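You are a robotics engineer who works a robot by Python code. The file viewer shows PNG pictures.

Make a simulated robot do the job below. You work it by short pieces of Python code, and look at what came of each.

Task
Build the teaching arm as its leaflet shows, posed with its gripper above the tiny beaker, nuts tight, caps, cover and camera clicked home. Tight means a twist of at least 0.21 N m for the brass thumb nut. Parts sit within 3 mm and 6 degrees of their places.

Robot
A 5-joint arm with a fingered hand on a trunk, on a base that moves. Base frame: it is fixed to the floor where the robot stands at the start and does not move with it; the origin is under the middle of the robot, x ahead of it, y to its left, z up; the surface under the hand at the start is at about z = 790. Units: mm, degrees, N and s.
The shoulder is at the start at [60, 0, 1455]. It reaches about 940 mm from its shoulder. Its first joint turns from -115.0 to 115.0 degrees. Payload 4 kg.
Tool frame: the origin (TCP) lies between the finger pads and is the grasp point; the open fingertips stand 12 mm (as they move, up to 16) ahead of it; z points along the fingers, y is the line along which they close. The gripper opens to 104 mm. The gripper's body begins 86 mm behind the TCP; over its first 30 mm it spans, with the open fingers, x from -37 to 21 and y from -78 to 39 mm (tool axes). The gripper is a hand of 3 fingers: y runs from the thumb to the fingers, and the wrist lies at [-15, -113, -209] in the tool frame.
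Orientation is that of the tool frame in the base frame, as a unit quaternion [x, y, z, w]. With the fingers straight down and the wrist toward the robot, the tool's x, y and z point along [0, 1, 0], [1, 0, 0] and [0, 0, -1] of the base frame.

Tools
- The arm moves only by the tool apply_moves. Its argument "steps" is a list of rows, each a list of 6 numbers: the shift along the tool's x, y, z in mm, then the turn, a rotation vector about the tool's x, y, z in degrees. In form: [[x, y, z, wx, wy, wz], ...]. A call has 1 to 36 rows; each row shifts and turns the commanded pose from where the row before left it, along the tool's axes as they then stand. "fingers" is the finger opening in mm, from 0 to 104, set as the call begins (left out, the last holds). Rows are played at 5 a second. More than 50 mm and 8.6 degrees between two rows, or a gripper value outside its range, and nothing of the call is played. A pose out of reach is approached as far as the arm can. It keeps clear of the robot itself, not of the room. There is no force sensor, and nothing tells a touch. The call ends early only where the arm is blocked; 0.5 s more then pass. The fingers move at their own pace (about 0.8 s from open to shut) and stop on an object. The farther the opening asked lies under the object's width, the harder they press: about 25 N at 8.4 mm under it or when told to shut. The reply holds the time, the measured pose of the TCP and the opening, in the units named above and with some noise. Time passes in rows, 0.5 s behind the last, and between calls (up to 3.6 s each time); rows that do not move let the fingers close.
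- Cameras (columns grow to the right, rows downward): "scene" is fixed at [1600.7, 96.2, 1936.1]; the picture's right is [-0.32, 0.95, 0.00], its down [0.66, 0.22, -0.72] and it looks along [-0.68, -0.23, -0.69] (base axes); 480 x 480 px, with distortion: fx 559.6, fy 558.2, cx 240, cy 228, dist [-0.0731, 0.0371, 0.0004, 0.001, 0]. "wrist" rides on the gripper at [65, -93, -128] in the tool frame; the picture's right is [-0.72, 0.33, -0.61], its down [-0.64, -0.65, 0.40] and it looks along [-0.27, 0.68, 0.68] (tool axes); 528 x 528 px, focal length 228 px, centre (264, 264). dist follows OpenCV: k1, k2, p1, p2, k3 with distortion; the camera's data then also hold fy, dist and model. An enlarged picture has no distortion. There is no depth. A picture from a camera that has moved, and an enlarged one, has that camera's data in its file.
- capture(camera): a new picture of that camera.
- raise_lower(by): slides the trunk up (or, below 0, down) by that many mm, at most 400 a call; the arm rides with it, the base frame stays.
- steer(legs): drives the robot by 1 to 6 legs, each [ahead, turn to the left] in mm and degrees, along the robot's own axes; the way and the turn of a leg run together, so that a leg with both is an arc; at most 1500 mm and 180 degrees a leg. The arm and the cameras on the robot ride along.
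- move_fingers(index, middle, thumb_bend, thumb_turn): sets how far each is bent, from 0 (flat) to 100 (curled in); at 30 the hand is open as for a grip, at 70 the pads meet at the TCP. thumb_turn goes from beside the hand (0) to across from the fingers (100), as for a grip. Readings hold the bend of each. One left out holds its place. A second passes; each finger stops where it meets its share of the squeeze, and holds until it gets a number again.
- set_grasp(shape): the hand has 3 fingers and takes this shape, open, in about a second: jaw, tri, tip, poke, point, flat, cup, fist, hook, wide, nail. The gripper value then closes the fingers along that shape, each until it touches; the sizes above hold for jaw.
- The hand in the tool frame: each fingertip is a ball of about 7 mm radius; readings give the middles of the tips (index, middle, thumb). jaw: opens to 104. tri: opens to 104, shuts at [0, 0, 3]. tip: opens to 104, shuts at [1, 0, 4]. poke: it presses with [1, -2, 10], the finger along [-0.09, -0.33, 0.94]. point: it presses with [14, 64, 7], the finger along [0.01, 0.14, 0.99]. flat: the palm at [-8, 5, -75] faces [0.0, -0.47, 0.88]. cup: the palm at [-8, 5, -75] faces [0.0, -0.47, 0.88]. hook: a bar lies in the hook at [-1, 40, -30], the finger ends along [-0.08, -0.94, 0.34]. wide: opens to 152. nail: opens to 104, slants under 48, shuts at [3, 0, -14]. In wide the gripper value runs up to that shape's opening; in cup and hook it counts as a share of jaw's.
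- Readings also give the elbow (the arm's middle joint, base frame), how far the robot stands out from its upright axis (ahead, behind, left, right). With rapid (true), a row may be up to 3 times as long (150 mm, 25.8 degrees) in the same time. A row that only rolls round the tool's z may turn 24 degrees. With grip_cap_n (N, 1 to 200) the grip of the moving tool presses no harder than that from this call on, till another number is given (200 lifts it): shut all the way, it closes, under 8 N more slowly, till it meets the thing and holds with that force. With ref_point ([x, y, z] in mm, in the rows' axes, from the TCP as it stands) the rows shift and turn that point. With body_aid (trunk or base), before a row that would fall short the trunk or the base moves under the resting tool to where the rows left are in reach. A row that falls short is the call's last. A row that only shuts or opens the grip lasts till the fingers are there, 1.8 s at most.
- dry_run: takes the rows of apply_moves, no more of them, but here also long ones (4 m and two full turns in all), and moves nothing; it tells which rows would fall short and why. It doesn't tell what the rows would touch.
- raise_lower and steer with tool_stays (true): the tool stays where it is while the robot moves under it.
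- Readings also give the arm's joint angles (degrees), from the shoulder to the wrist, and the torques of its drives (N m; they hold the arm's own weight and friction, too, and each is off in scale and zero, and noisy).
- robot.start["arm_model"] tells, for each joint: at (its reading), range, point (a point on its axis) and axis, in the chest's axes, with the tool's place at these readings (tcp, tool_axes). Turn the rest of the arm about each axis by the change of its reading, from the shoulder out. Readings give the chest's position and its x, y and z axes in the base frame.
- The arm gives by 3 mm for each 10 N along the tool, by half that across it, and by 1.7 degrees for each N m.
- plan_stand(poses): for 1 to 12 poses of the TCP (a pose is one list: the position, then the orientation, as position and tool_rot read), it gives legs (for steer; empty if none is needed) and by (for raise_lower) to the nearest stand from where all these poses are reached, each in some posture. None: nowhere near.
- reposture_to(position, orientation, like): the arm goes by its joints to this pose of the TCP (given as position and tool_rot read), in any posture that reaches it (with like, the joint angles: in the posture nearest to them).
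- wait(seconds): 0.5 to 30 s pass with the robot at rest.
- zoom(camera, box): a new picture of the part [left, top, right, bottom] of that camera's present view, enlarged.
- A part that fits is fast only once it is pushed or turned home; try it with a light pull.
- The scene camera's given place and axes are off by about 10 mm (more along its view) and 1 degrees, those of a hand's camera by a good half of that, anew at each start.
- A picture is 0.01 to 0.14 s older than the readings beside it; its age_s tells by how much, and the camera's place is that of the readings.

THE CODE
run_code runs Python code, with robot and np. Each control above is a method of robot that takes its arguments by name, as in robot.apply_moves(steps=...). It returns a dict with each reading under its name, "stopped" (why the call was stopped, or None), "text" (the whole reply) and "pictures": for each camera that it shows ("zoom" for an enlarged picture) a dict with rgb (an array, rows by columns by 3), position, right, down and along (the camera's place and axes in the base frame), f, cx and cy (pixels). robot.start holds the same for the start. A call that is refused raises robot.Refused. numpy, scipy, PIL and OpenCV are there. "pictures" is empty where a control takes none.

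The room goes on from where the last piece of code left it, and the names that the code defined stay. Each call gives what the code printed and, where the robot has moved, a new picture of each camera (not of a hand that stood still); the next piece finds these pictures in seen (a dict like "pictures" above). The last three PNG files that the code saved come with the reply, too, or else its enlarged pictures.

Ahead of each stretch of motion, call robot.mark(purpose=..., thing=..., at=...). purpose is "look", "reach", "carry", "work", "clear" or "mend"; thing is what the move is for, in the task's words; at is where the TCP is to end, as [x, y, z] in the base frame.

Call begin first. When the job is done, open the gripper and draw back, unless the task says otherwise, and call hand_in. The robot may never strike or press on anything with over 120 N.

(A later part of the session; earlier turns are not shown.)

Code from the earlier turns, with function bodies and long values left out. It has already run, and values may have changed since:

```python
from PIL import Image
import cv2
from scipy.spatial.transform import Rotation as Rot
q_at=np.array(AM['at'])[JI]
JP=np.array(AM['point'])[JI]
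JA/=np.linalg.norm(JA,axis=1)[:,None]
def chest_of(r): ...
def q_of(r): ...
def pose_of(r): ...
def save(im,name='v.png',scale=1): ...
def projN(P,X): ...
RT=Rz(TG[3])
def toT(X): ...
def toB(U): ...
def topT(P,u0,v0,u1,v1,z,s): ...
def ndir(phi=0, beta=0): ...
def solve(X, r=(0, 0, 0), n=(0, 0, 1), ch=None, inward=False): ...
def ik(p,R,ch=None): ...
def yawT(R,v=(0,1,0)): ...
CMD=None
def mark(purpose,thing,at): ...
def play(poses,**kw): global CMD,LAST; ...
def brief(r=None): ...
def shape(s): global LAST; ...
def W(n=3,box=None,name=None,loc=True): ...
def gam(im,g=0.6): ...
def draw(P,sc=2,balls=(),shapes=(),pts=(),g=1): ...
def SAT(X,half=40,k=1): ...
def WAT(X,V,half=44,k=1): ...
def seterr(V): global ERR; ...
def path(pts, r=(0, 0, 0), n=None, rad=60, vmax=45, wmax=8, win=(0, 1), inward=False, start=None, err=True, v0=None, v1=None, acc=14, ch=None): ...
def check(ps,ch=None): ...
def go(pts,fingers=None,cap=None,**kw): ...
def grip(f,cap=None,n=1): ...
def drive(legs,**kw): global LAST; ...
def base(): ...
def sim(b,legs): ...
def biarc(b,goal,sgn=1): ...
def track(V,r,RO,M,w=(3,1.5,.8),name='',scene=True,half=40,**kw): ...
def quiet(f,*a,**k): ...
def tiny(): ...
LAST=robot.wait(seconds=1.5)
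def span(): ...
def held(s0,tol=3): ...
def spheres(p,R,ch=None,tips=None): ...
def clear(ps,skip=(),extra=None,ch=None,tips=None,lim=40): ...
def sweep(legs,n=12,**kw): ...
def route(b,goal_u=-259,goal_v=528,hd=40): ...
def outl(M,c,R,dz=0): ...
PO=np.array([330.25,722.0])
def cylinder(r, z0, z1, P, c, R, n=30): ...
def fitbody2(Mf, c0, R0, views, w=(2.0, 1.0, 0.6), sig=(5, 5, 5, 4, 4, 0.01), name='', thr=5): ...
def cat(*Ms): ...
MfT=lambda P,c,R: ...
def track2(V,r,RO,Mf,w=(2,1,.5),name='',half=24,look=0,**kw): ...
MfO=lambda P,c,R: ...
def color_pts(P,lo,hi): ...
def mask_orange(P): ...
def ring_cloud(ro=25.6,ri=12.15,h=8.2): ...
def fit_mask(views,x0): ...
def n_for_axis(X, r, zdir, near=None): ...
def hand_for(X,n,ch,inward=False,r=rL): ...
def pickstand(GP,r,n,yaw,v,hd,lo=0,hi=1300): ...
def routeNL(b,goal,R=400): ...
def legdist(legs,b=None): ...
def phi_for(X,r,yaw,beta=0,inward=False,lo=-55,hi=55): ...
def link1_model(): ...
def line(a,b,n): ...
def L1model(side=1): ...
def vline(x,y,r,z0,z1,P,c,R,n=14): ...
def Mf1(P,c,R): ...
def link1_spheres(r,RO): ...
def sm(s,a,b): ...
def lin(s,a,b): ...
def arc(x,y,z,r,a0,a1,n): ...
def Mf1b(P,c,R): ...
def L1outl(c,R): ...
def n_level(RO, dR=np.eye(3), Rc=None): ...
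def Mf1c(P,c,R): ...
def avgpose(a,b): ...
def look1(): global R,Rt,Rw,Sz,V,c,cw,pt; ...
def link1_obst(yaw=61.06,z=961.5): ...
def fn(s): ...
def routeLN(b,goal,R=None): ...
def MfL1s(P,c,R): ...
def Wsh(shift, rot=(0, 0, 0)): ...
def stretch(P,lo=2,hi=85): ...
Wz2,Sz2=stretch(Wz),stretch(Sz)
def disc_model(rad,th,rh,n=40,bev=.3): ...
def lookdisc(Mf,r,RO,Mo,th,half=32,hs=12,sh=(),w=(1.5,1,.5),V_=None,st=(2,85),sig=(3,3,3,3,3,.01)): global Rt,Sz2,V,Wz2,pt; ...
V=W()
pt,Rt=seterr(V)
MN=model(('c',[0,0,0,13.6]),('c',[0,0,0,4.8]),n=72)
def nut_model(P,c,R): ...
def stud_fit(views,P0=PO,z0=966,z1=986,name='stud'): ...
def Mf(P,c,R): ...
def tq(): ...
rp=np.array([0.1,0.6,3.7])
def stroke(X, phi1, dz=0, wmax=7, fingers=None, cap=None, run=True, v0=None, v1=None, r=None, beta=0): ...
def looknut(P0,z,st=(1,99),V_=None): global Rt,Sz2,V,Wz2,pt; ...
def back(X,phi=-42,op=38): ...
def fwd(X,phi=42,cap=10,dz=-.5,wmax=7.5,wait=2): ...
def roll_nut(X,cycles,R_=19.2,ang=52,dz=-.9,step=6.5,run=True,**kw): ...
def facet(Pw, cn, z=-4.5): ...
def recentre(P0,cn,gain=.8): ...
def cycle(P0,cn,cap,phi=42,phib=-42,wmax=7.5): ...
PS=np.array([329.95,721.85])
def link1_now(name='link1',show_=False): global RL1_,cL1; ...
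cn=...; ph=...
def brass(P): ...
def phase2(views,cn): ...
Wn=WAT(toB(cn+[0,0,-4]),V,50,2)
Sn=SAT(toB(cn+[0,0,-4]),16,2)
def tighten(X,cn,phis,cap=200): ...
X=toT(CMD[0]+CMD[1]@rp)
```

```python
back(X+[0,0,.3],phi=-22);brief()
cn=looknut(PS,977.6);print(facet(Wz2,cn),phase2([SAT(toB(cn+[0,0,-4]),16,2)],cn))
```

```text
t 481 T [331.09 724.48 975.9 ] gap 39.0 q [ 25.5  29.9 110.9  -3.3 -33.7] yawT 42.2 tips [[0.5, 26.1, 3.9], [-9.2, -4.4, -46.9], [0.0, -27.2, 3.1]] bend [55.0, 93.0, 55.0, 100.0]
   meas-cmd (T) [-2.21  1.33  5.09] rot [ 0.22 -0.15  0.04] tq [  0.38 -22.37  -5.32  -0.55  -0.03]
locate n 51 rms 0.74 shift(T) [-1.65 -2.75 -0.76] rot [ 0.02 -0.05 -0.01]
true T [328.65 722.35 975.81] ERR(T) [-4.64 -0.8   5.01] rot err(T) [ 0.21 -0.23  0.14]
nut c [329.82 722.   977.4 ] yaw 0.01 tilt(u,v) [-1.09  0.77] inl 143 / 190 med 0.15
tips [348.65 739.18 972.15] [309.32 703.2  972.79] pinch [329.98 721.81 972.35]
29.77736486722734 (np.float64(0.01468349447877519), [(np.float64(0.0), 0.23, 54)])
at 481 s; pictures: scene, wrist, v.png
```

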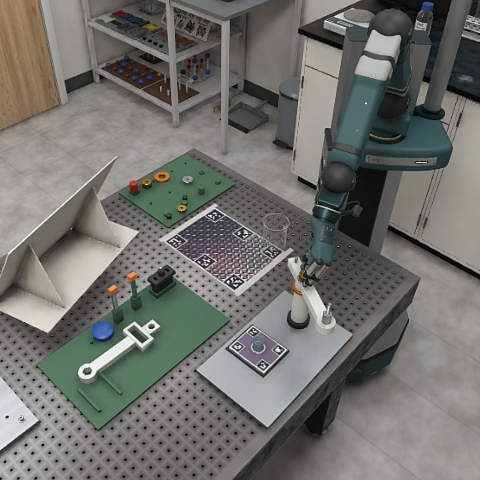

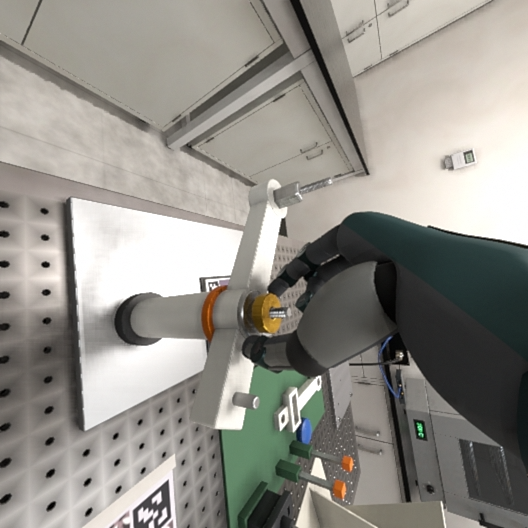

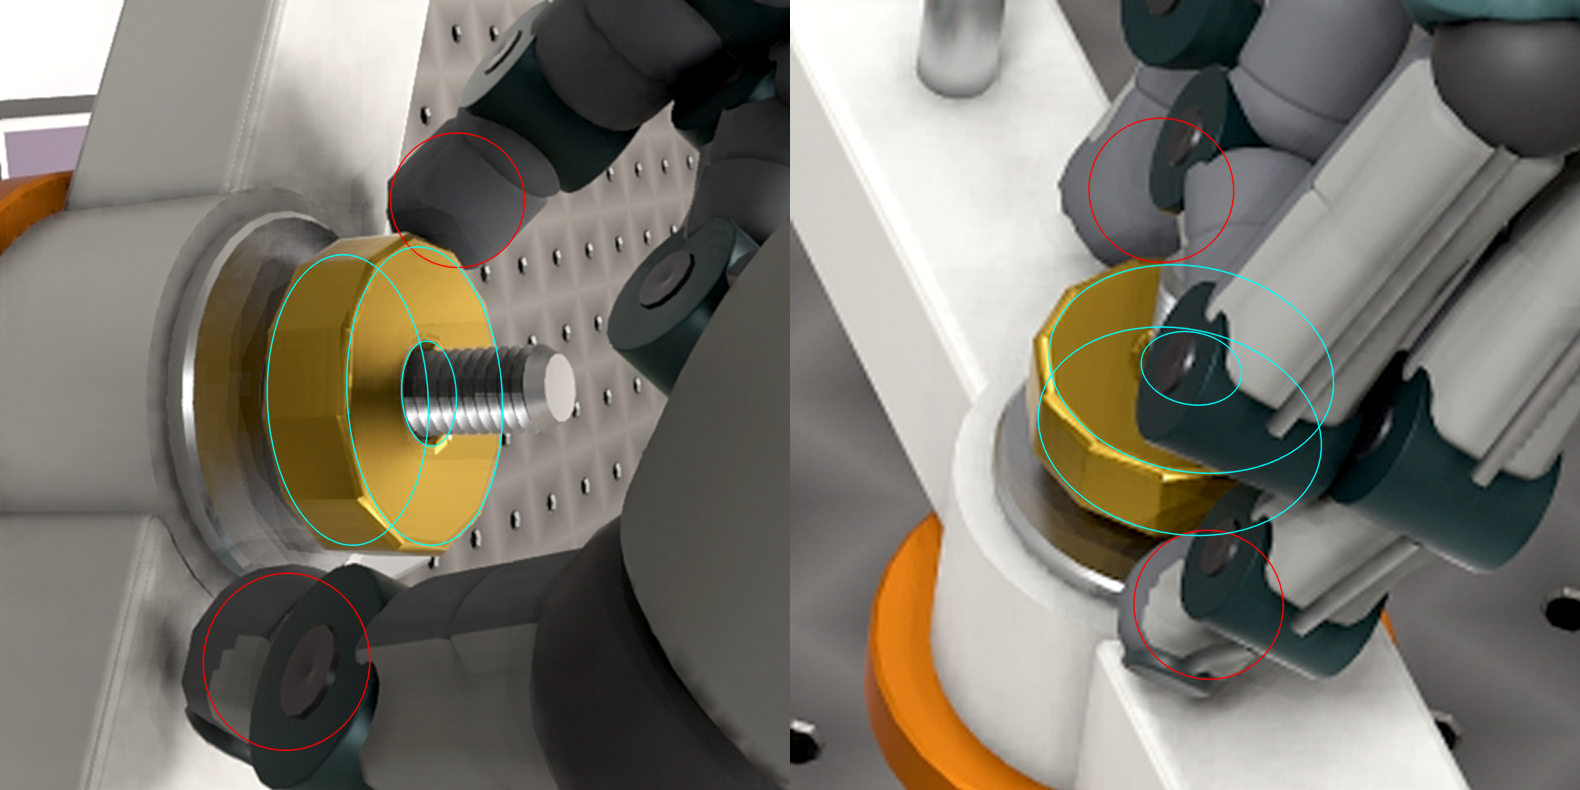

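```python
X=toT(CMD[0]+CMD[1]@rp)+[0,0,-1.0]
play([CMD,solve(toB(X),rp,CMD[1].T@[0,0,-1.])])
tighten(X,cn,[-8,6,20,36],cap=18);link1_now()
```

```text
start yaw 42.1 [(np.float64(0.1), 0.19, 54)] 27.8 [ -0.15 -23.94  -4.58  -0.67  -0.08]
-8 yaw 24.8 span 29.7 tq [  0.49 -21.3   -3.57   0.48  -0.06] [None] 5.6 dev [-1.   3.2  6.8] [0.5, 13.1, 3.3] [-2.3, -16.6, 2.3]
link1 c [329.99 721.53 960.32] yaw 59.17 tilt(u,v) [0.09 0.16] inl 107 / 151 med 0.14
at 484 s; pictures: scene, wrist, v.png
```

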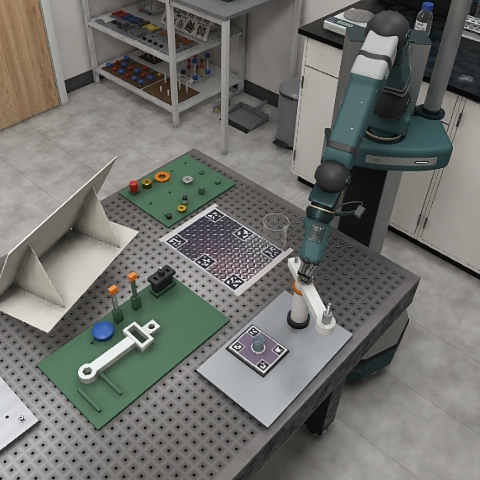

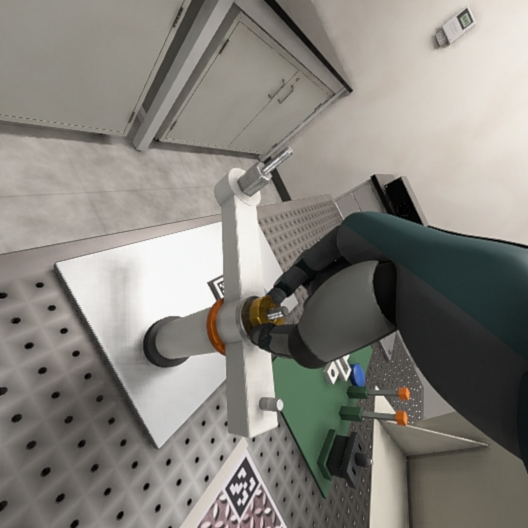

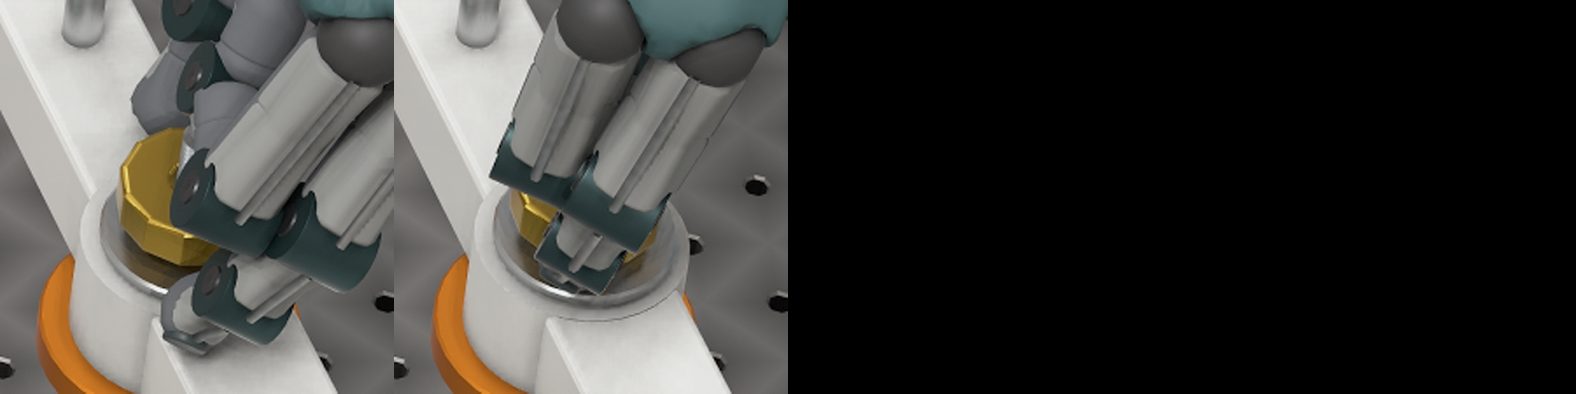

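```python
brief();c2=looknut(PS,977.4);print(facet(Wz2,cn));print(LAST['text'][:1500])
```

```text
t 484 T [332.87 725.91 976.8 ] gap 19.2 q [ 26.8  30.9 106.9   4.2 -12.8] yawT 24.8 tips [[0.5, 13.1, 3.3], [-7.8, -1.6, -57.8], [-2.3, -16.6, 2.3]] bend [66.0, 100.0, 62.0, 100.0]
   meas-cmd (T) [-1.02  3.18  6.78] rot [ 0.25 -0.23  0.02] tq [  0.49 -21.3   -3.57   0.48  -0.06]
locate n 78 rms 0.47 shift(T) [-1.8  -2.14 -0.53] rot [-0.03  0.05 -0.05]
true T [329.91 723.67 976.37] ERR(T) [-3.98  0.95  6.36] rot err(T) [ 0.35 -0.35  0.07]
nut c [329.96 722.08 977.18] yaw 0.01 tilt(u,v) [-1.69  0.35] inl 103 / 157 med 0.19
tips [341.8  729.22 973.14] [315.95 714.35 974.28] pinch [330.65 723.57 972.7 ]
4.740314444100696
clock: 483.8
position: [691.5, -19.6, 976.8]
tool_rot: [0.697, 0.714, -0.046, 0.051]
finger_gap: 19.2
shape: tip
bend: [66.0, 100.0, 62.0, 100.0]
fingertips: [[0.5, 13.1, 3.3], [-7.8, -1.6, -57.8], [-2.3, -16.6, 2.3]]
joint angles: [26.8, 30.9, 0.0, 106.9, 0.0, 4.2, -12.8]
joint torques: [0.49, -21.3, -0.61, -3.57, -0.07, 0.48, -0.06]
elbow: [311.3, 29.7, 1424.2]
joints allow a turn about the tool's z of: [0.0, 0.0]
trunk travel left (down, up): [-664.0, 326.0]
robot x, y, heading: [52.2, 42.8, 18.2]
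stands out: [633.0, 286.0, 326.0, 326.0]
chest position: [51.0, 45.0, 1150.3]
chest axes: [[0.951, 0.3091, -0.0002], [-0.3091, 0.951, -0.0001], [0.0001, 0.0002, 1.0]]
at 484 s; pictures: v.png
```

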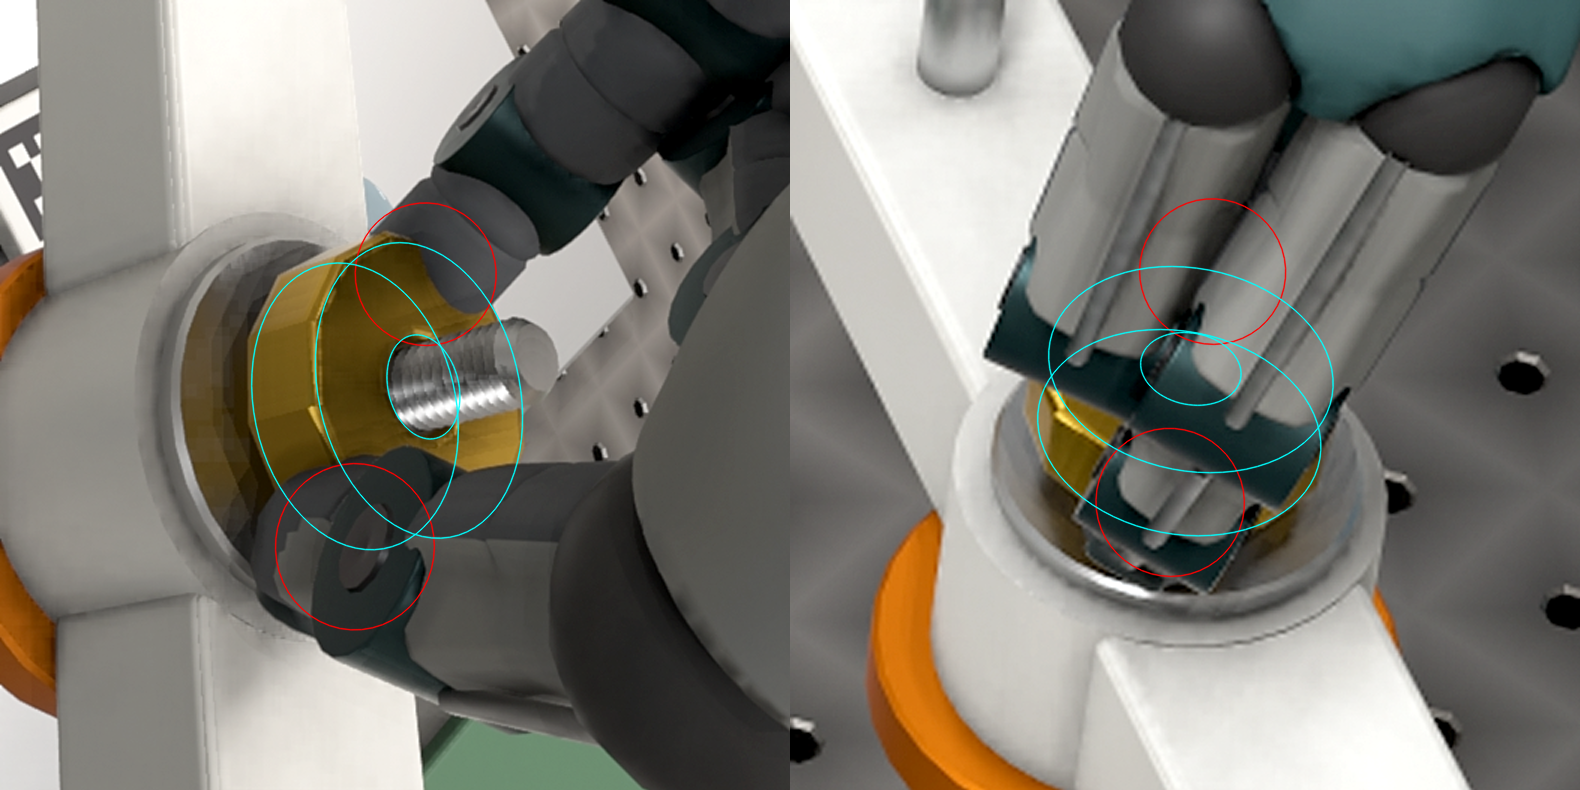

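```python
def nuttop(P,cn,z=-.6,s=16,h=20):
    im=gam(topT(P,cn[0]-h,cn[1]-h,cn[0]+h,cn[1]+h,cn[2]+z,s),.7).copy();c=h*s
    for a in range(0,360,10):
        d=np.array([np.cos(np.radians(a)),-np.sin(np.radians(a))]);r0,r1=(15.2,18.5) if a%30==0 else (15.2,16.2)
        cv2.line(im,tuple(int(v) for v in c+d*r0*s),tuple(int(v) for v in c+d*r1*s),(0,255,255) if a%30==0 else (255,0,0),1,cv2.LINE_AA)
    return im
cc=np.r_[PS,977.3]
save(np.hstack([nuttop(WAT(toB(cc),V,32,3),cc),nuttop(SAT(toB(cc),12,3),cc)]))
```

```text
at 484 s; pictures: v.png
```

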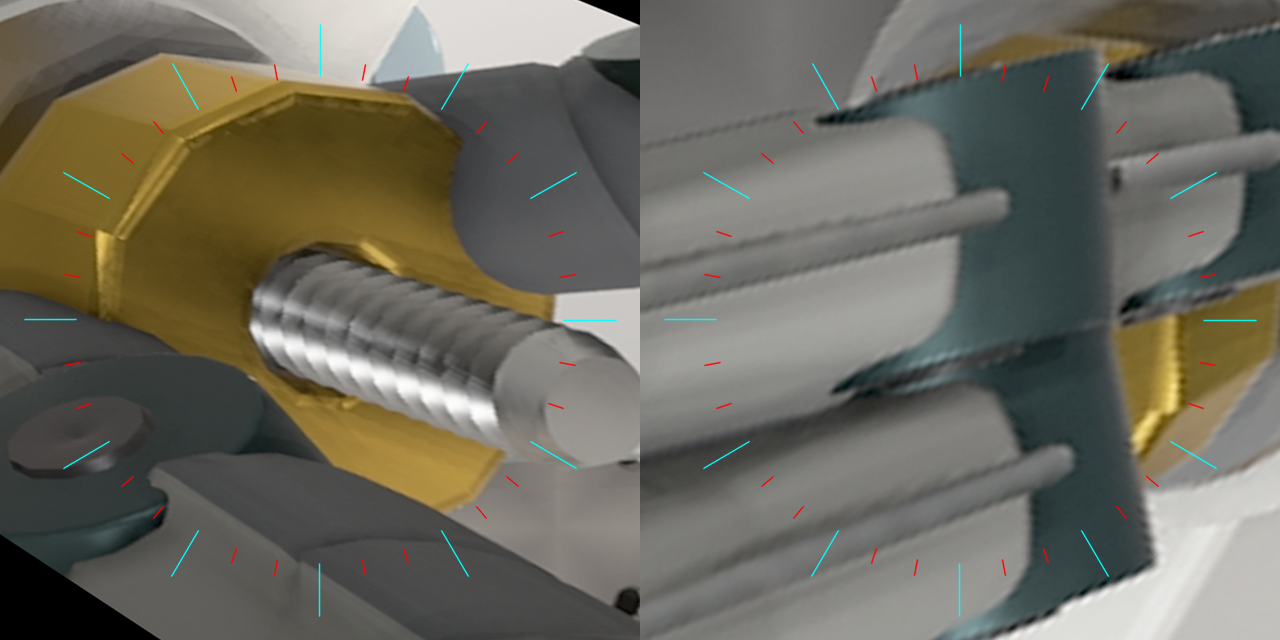

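```python
def twist(X,cc,phis,first=False,cap=18,minspan=24):
    log=[]
    for ph_ in phis:
        ps=stroke(X,ph_,wmax=6,run=False,v0=30,v1=25);play(([CMD]*2 if first else [])+ps,**(dict(fingers=0,grip_cap_n=cap) if first else {}));first=False
        Vv=quiet(W);log.append(cv2.resize(nuttop(WAT(toB(cc),Vv,32,2),cc),(520,520)))
        print(ph_,'yaw %.1f'%yawT(CMD[1]),'span %.1f'%span(),'tq',tq(),'dev',((pose_of(LAST)[0]-CMD[0])@RT).round(1),(np.degrees(Rot.from_matrix(pose_of(LAST)[1]@CMD[1].T).as_rotvec())@RT).round(2),LAST['fingertips'][0],LAST['fingertips'][2])
        if span()<minspan: break
    while len(log)%3: log.append(0*log[0])
    save(np.vstack([np.hstack(log[i:i+3]) for i in range(0,len(log),3)]))
twist(X,cc,[4,16,30]);link1_now()
```

```text
4 yaw 7.7 span 29.3 tq [  0.15 -20.59  -3.46  -0.34  -0.06] dev [-2.   2.9  5.3] [ 0.37 -0.09  0.03] [1.5, 13.0, 2.8] [-3.1, -16.3, 1.6]
16 yaw -8.0 span 30.1 tq [  0.58 -17.72  -2.62  -0.03  -0.13] dev [-1.8  2.5  7.6] [ 0.23 -0.2   0.07] [1.9, 13.9, 3.8] [-4.2, -16.2, 2.1]
30 yaw -22.2 span 29.3 tq [ -0.96 -17.75  -3.26  -0.19  -0.11] dev [-3.   1.3  8.4] [ 0.21 -0.41  0.24] [2.0, 13.9, 4.6] [-2.9, -15.4, 2.0]
link1 c [329.88 719.92 961.02] yaw 59.88 tilt(u,v) [1.26 0.8 ] inl 94 / 145 med 0.16
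at 489 s; pictures: scene, wrist, v.png
```

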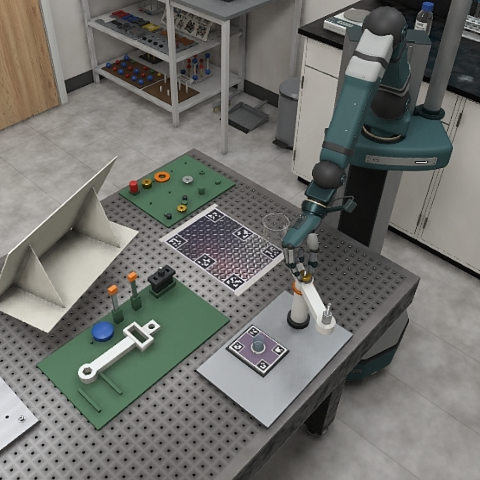

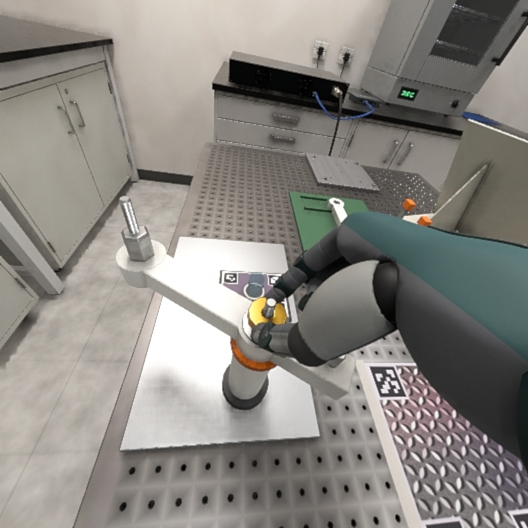

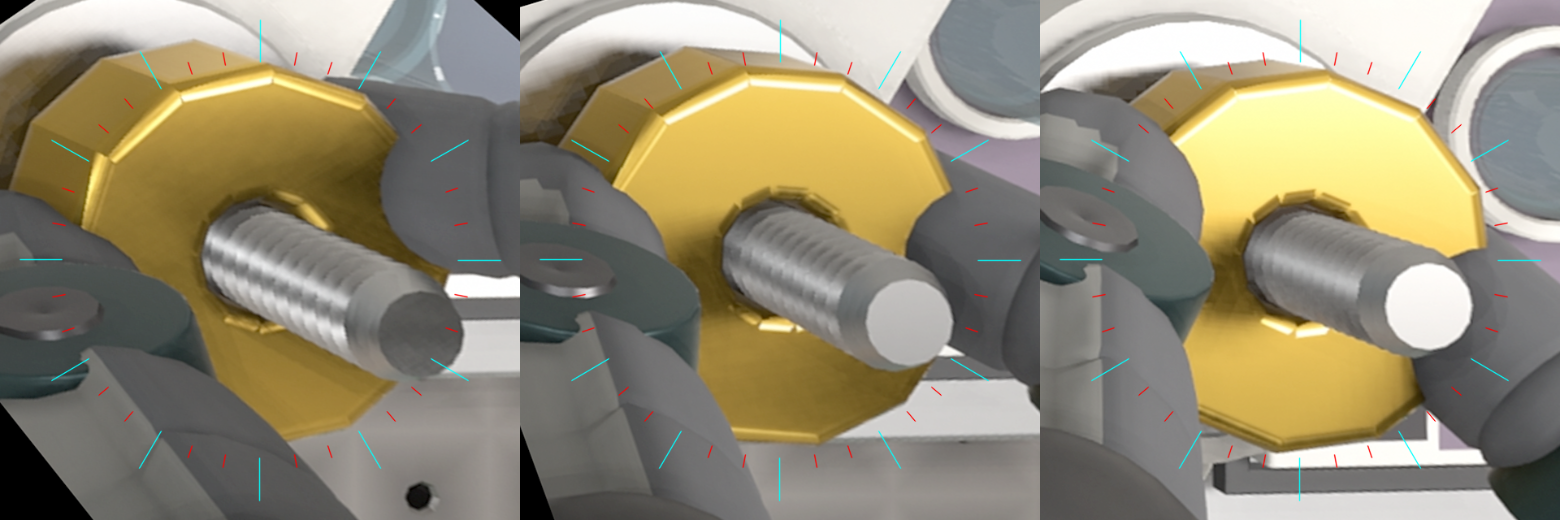

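```python
back(X+[0,0,.5],phi=-38);brief()
c2=looknut(PS,977.0);ph2=facet(Wz2,c2);print(c2[2],ph2);cn,ph=c2,ph2
link1_now()
a=stretch(WAT(toB([*PO,964]),V,36,3),1,99)
b=WAT(toB(np.r_[PO,945]),V,90,2)
save(np.hstack([draw(a,1.5,g=.6)[:790,:790],draw(b,1.5,g=.7)[:790,:790]]))
```

```text
t 493 T [329.18 724.86 974.7 ] gap 39.3 q [ 24.3  29.7 117.7 -18.8 -52.1] yawT 56.2 tips [[0.2, 25.3, 4.2], [-9.0, -3.4, -47.4], [-0.3, -27.0, 3.1]] bend [55.0, 93.0, 54.0, 100.0]
   meas-cmd (T) [-3.26  1.53  4.88] rot [ 0.44 -0.32  0.2 ] tq [  0.07 -21.5   -4.5   -0.67   0.01]
locate n 32 rms 0.37 shift(T) [-4.5  -2.67 -1.56] rot [-0.01  0.22 -0.06]
true T [328.04 722.87 975.19] ERR(T) [-4.4  -0.46  5.37] rot err(T) [ 0.46 -0.55  0.26]
nut c [329.82 721.73 977.24] yaw -0.00 tilt(u,v) [-1.96 -0.04] inl 171 / 222 med 0.11
tips [344.16 742.58 972.07] [314.84 699.25 972.61] pinch [330.23 722.17 972.23]
977.2443169866866 22.309850715759517
link1 c [330.   721.63 960.12] yaw 59.13 tilt(u,v) [-0.04  0.12] inl 110 / 150 med 0.13
at 493 s; pictures: scene, wrist, v.png
```

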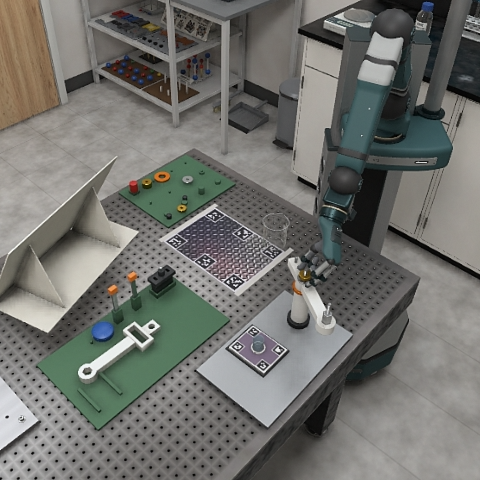

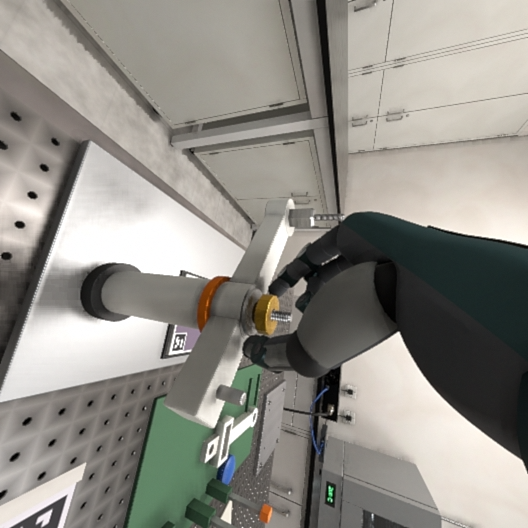

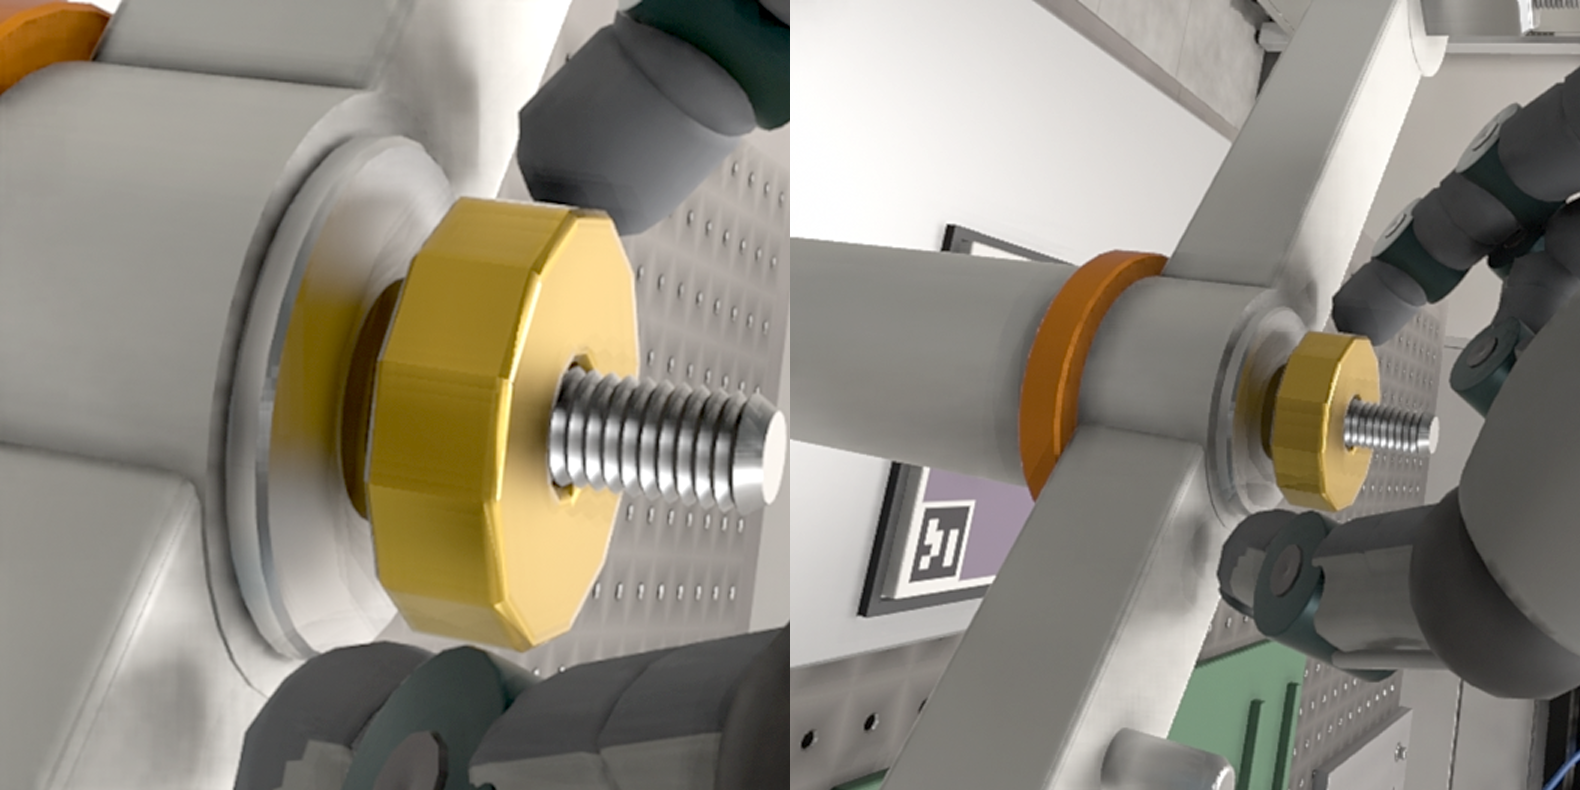

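```python
cc=np.r_[PS,977.1];X=toT(CMD[0]+CMD[1]@rp)+[0,-.2,-.4]
print('start yaw',yawT(CMD[1]),'phase',ph,tq())
twist(X,cc,[-12,10,36],first=True,cap=18)
```

```text
start yaw 55.964112895674305 phase 22.309850715759517 [  0.07 -21.5   -4.5   -0.67   0.01]
-12 yaw 30.1 span 25.2 tq [ -2.4  -20.61  -1.8    1.26   0.09] dev [0.8 0.6 6.4] [ 0.32 -0.35 -0.12] [0.9, 11.8, 2.6] [-8.3, -13.4, 1.6]
10 yaw -0.4 span 15.4 tq [ -0.82 -18.27  -0.32   1.39  -0.11] dev [0.7 3.3 7.3] [ 0.15 -0.6   0.05] [1.1, 9.9, 3.9] [-15.9, -5.5, -1.7]
at 498 s; pictures: scene, wrist, v.png
```

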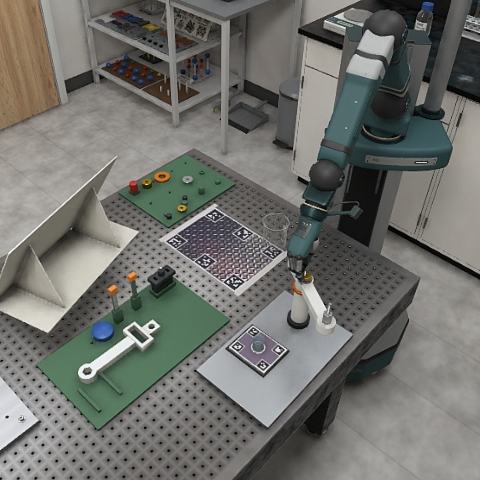

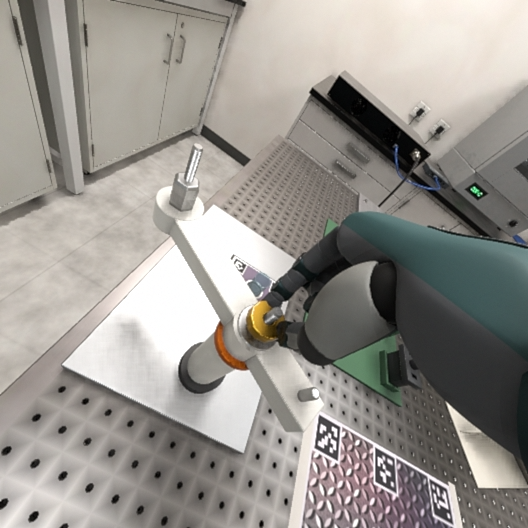

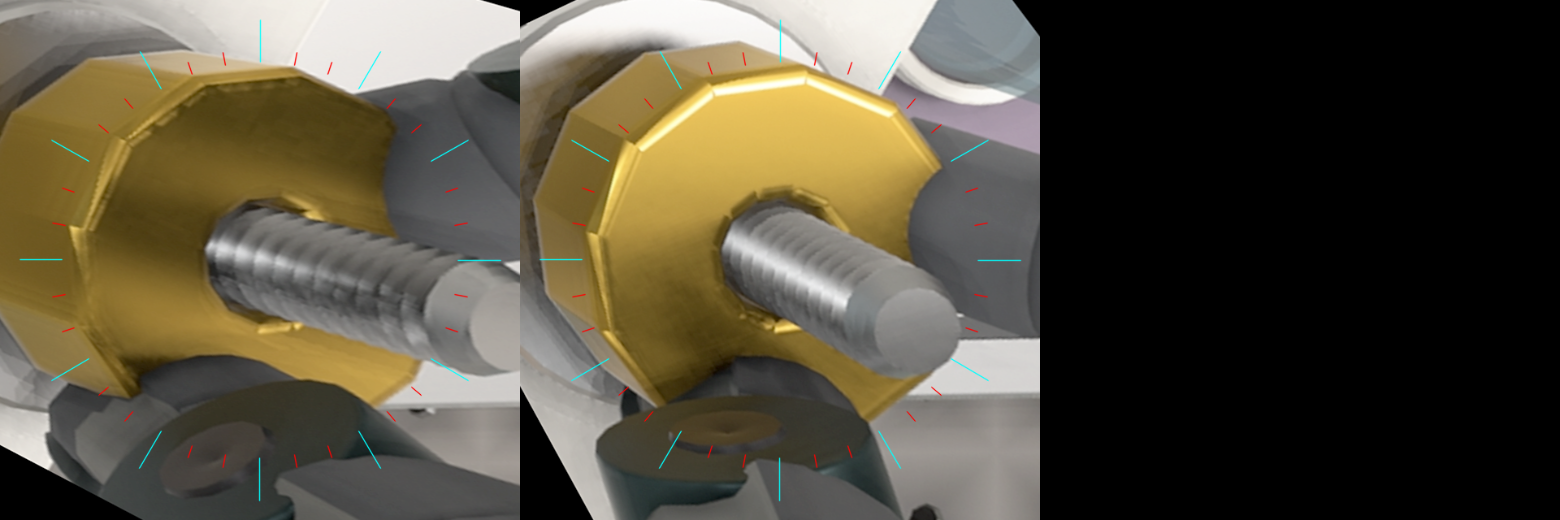

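```python
r=robot.capture(camera='scene');print([k for k in r if k!='pictures'][:30])
print(robot.start['arm_model'])
print(LAST['bend'],LAST['joint torques'],r.get('joint torques'))
tiny()
```

```text
['stopped', 'text', 'taken']
{'at': [67.99, 68.8, 0.0, 145.49, 0.0, -71.29, 0.63], 'range': [[-112.0, 112.0], [-18.0, 155.0], [0.0, 0.0], [2.0, 147.0], [0.0, 0.0], [-115.0, 115.0], [-172.0, 172.0]], 'point': [[60.0, 0.1, -99.9], [60.0, 0.1, 0.1], [95.6, -87.9, 36.9], [183.6, -305.8, 88.0], [171.2, -275.1, -26.8], [120.3, -149.2, -226.1], [136.1, -188.2, -282.0]], 'axis': [[0.0, -0.0001, -1.0], [0.9271, 0.3748, 0.0], [0.0, 0.0, 0.0], [0.9271, 0.3748, 0.0], [0.0, 0.0, 0.0], [0.9271, 0.3748, 0.0], [0.2255, -0.5579, -0.7987]], 'slides': [False, False, False, False, False, False, False], 'tcp': [177.3, -248.7, -435.2], 'tool_axes': [[0.9304, 0.3666, 0.0066], [0.3666, -0.9304, -0.0001], [0.0061, 0.0025, -1.0]]}
[68.0, 100.0, 66.0, 100.0] [-0.82, -18.27, -0.57, -0.32, -0.01, 1.39, -0.11] None
at 498 s; pictures: none.png
```

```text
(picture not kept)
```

```python
def jac(q,ch,X):
    R=np.eye(3);t=np.zeros(3);J=[]
    for i in range(5):
        p=ch[0]+ch[1]@(R@JP[i]+t);a=ch[1]@R@JA[i];J.append(np.r_[np.cross(a,(X-p)/1000),a])
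        Ri=Rot.from_rotvec(JA[i]*np.radians(q[i]-q_at[i])).as_matrix();t=t+R@(JP[i]-Ri@JP[i]);R=R@Ri
    return np.array(J)
def wrench(dtq,X,sig=(.5,1.2,.5,.13,.045)):
    # force and moment that the hand puts on the thing at X (table axes), with 1-sigma errors
    J=jac(q_of(LAST),chest_of(LAST),toB(X))@np.kron(np.eye(2),RT);Wt=np.diag(1/np.array(sig));Pr=np.diag(1/np.array([15,15,15,.06,.06,.6]))
    A=np.vstack([Wt@J,Pr]);C=np.linalg.inv(A.T@A);x=C@A.T@np.r_[Wt@dtq,np.zeros(6)];return x,np.sqrt(np.diag(C))
tl=tq()
grip(40,n=1);tf=tq();print(tl,tf,wrench(tl-tf,cc+[0,0,-5]))
brief();c2=looknut(PS,977.1);link1_now()
A_=np.array(Image.open('v.png'));b=cv2.resize(nuttop(WAT(toB(cc),V,32,2),cc),(790,790));save(np.hstack([A_[:,:790],b]))
```

```text
[ -0.82 -18.27  -0.32   1.39  -0.11] [ -0.22 -22.92  -5.34  -0.66  -0.05] (array([-6.59, -0.47, -5.7 ,  0.  ,  0.  , -0.12]), array([1.58, 0.89, 2.25, 0.06, 0.06, 0.08]))
t 499 T [332.64 723.41 975.5 ] gap 43.3 q [ 28.7  30.6 108.8   2.3  16.5] yawT -0.4 tips [[0.3, 27.2, 4.4], [-8.9, -3.9, -47.2], [1.3, -29.2, 2.2]] bend [54.0, 93.0, 53.0, 100.0]
   meas-cmd (T) [-1.36  1.75  5.43] rot [ 0.06 -0.12 -0.01] tq [ -0.22 -22.92  -5.34  -0.66  -0.05]
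locate n 101 rms 0.33 shift(T) [-2.49 -1.36 -1.16] rot [ 0.04  0.11 -0.03]
true T [330.37 721.85 975.64] ERR(T) [-3.63  0.19  5.57] rot err(T) [ 0.13 -0.21  0.06]
nut c [329.7  721.77 977.26] yaw -0.01 tilt(u,v) [-0.7  -1.32] inl 137 / 231 med 0.19
tips [357.59 722.76 971.46] [301.19 723.68 973.6 ] pinch [330.99 722.59 972.02]
link1 c [329.96 720.29 961.01] yaw 60.16 tilt(u,v) [1.1  0.77] inl 95 / 139 med 0.12
at 499 s; pictures: scene, wrist, v.png
```

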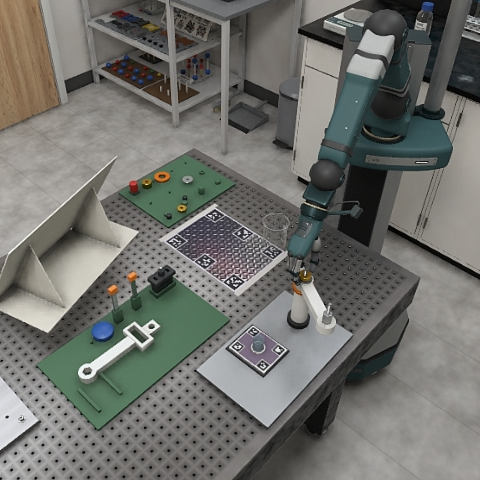

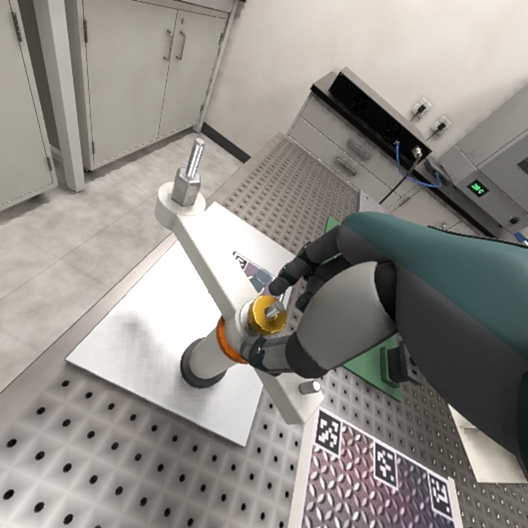

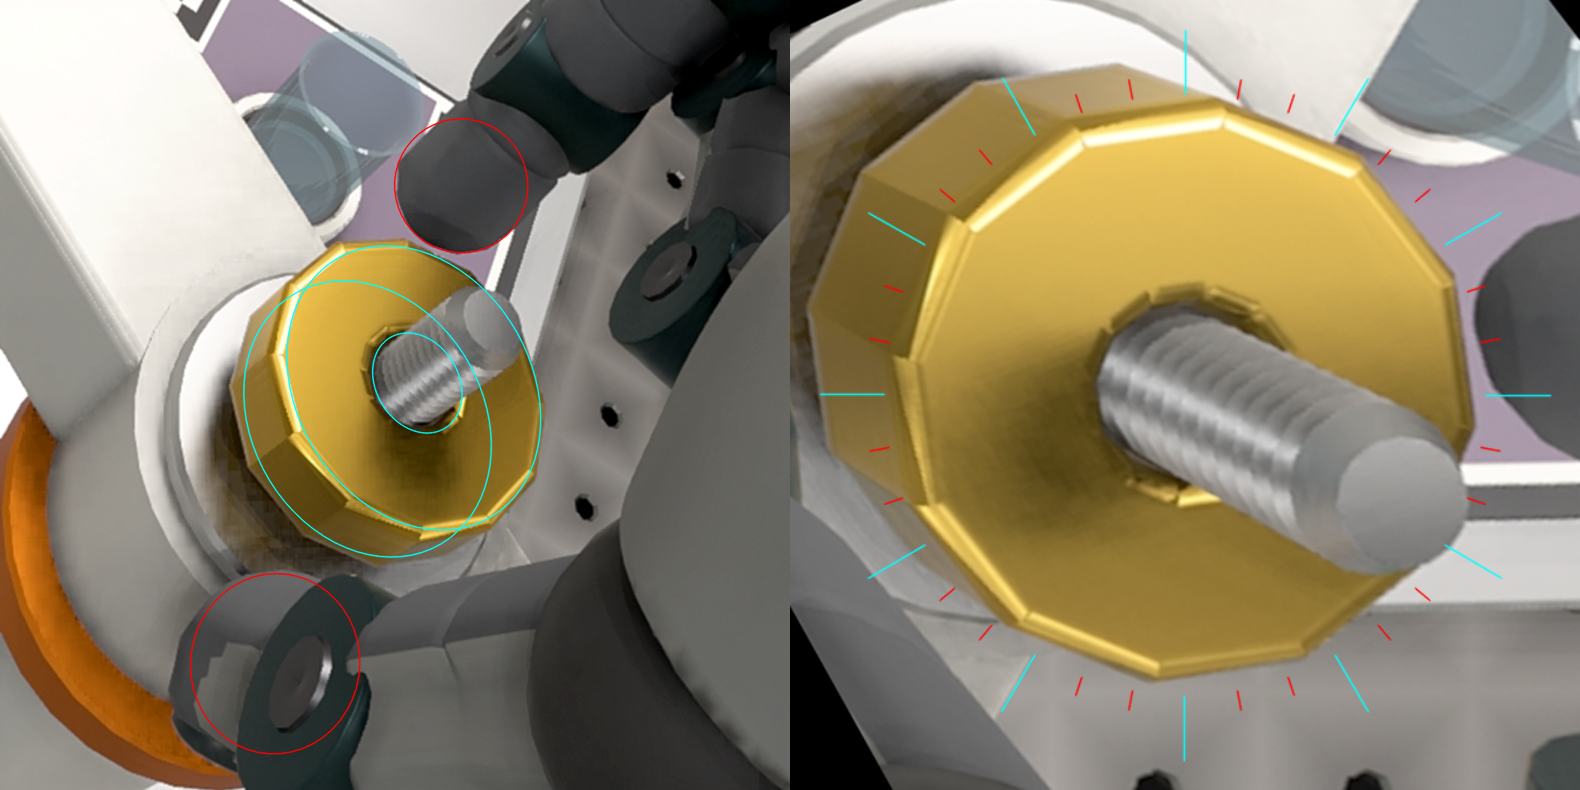

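```python
def wrench_at(phi,dtq,X,sig=(.5,1.2,.5,.13,.045)):
    p,R_=solve(toB(X),rp,ndir(phi));J=jac(ik(p,R_),chest_of(LAST),toB(X))@np.kron(np.eye(2),RT);Wt=np.diag(1/np.array(sig));Pr=np.diag(1/np.array([15,15,15,.06,.06,.6]))
    A=np.vstack([Wt@J,Pr]);C=np.linalg.inv(A.T@A);x=C@A.T@np.r_[Wt@dtq,np.zeros(6)];return R_.T@RT@x[:3],x[5],np.sqrt(C[5,5])
b0=np.array([-.2,-22.6,-4.9,-.66,-0.01]);Xn=np.r_[PS,972]
for phi,t in [(42,(-0.27,-22.21,-4.39,-0.57,-0.03)),(42,(-0.69,-22.1,-4.11,-0.9,0.12)),(42,(-1.24,-20.5,-3.24,-0.38,0.01)),(42,(-0.78,-23.5,-4.48,-0.9,0.05)),(42,(-1.81,-20.73,-4.24,-0.57,0.07)),(42,(-0.68,-22.91,-4.72,-1.13,0.12)),(-14,(-0.81,-23.92,-5.03,-0.68,0.17)),(14,(-0.58,-25.8,-5.79,-1.04,0.08)),(42,(-0.98,-26,-6.16,-1.74,0.31)),(42,(-0.35,-24.96,-5.06,-1.44,0.2)),(42,(-0.13,-17.72,-3.29,-0.07,-0.08)),(-27,(1.21,-17.66,-3.89,-0.17,-0.21)),(-8,(0.49,-21.3,-3.57,0.48,-0.06)),(4,(0.15,-20.59,-3.46,-0.34,-0.06)),(16,(0.58,-17.72,-2.62,-0.03,-0.13)),(30,(-0.96,-17.75,-3.26,-0.19,-0.11)),(-12,(-2.4,-20.61,-1.8,1.26,0.09)),(10,(-0.82,-18.27,-0.32,1.39,-0.11))]:
    F,M,s=wrench_at(phi,np.array(t)-b0,Xn);print(phi,'F tool',F.round(1),'Mz %.2f +- %.2f'%(M,s))
tiny()
```

```text
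42 F tool [-0.4 -0.8 -0.6] Mz 0.00 +- 0.11
42 F tool [ 0.9 -2.8 -2.8] Mz -0.17 +- 0.11
42 F tool [-0.4 -2.9  0.2] Mz -0.12 +- 0.11
42 F tool [ 1.2 -3.1 -3.9] Mz -0.03 +- 0.11
42 F tool [ 1.  -1.7  2.8] Mz -0.14 +- 0.11
42 F tool [ 1.7 -2.4 -3.4] Mz -0.10 +- 0.11
-14 F tool [ 1.1 -0.8 -2.5] Mz -0.16 +- 0.08
14 F tool [ 1.3 -1.8 -5. ] Mz -0.02 +- 0.08
42 F tool [ 4.5 -3.4 -6.6] Mz -0.22 +- 0.11
42 F tool [ 2.6 -3.8 -7.6] Mz -0.14 +- 0.11
42 F tool [-2.6  1.9  5.8] Mz -0.09 +- 0.11
-27 F tool [-0.1  2.1  9.9] Mz 0.18 +- 0.09
-8 F tool [-0.3 -5.7 -1.3] Mz -0.03 +- 0.08
4 F tool [-0.8  0.6  3.9] Mz -0.01 +- 0.08
16 F tool [-2.6  3.   8.7] Mz -0.03 +- 0.08
30 F tool [-1.   3.4 10.1] Mz 0.02 +- 0.09
-12 F tool [ 5.6 -7.9 -2.2] Mz 0.04 +- 0.08
10 F tool [-1.4 -7.   4.4] Mz -0.10 +- 0.08
at 499 s; pictures: none.png
```

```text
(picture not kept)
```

```python
mark('mend','brass thumb nut',toB([*PO,976]))
rK=np.array([-3.0,-1.0,3.8]);Xc=toT(CMD[0]+CMD[1]@rp)+(np.r_[PS,972.3]-toT(pt+Rt@rp))
print(Xc)
go([Xc+[0,0,36]],r=rp,n=ndir(-5),err=False,vmax=20,v1=10,win=(.3,1))
shape('jaw');print(LAST['fingertips'])
ps=path([Xc+[0,0,20],Xc+[0,0,0]],r=rK,n=ndir(-19),err=False,vmax=9,v0=4,v1=3,win=(0,.5),rad=5);check(ps)
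play([CMD]+ps,fingers=42);brief()
def looknut3(P0,z):
    global V,pt,Rt,Wz2,Sz2
    V=W();pt,Rt=seterr(V);c0=np.r_[P0,z]
    Wz2=stretch(WAT(toB(c0+[0,0,-4]),V,56,2),1,99);Sz2=stretch(SAT(toB(c0+[0,0,-4]),18,2),1,99)
    c,R=fitbody2(nut_model,c0,np.eye(3),[Wz2,Sz2],w=(1.5,1,.5),sig=(.5,.5,3,1,1,.01),name='nut',thr=3)
    tp=[pt+Rt@np.array(t) for t in LAST['fingertips']];print('tips',[toT(t) for t in tp],'centre',toT(pt+Rt@rK))
    S=outl(MN,c,R)+outl(MN,c,R,-8.7)[:1];B=[(t,7) for t in tp]
    save(np.hstack([draw(Wz2,1.5,B,S,g=.8)[:790,:790],draw(Sz2,1.65,B,S,g=.8)[:790,:790]]));return c
cn=looknut3(PS,977.25)
```

```text
[333.57 721.65 966.72]
[[3.6, 56.9, 3.2], [-9.7, 50.8, 3.7], [-0.2, -59.1, 2.2]]
rows 7 q range [ 25.76  27.82 105.56  -1.29 -29.77] [ 27.53  31.09 109.24   9.33  -8.24] ok
t 505 T [329.41 725.83 974.2 ] gap 42.6 q [ 25.5  30.2 109.8  -1.1 -29.5] yawT 38.9 tips [[6.2, 27.7, 4.4], [-11.2, 29.3, 4.2], [0.4, -29.4, 3.3]] bend [54.0, 54.0, 54.0, 100.0]
   meas-cmd (T) [-2.37  0.38  4.86] rot [ 0.16 -0.23 -0.06] tq [ -0.57 -22.08  -4.11  -0.35   0.03]
locate n 54 rms 0.41 shift(T) [-3.27 -2.87 -2.18] rot [0.01 0.04 0.  ]
true T [327.5  724.63 975.45] ERR(T) [-4.28 -0.82  6.12] rot err(T) [ 0.28 -0.13  0.07]
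nut c [329.76 722.08 977.17] yaw 0.00 tilt(u,v) [-1.26  0.29] inl 133 / 197 med 0.15
tips [array([346.23, 745.56, 969.42]), array([357.79, 733.81, 975.24]), array([305.12, 705.58, 972.06])] centre [329.3  720.85 972.82]
at 505 s; pictures: scene, wrist, v.png
```

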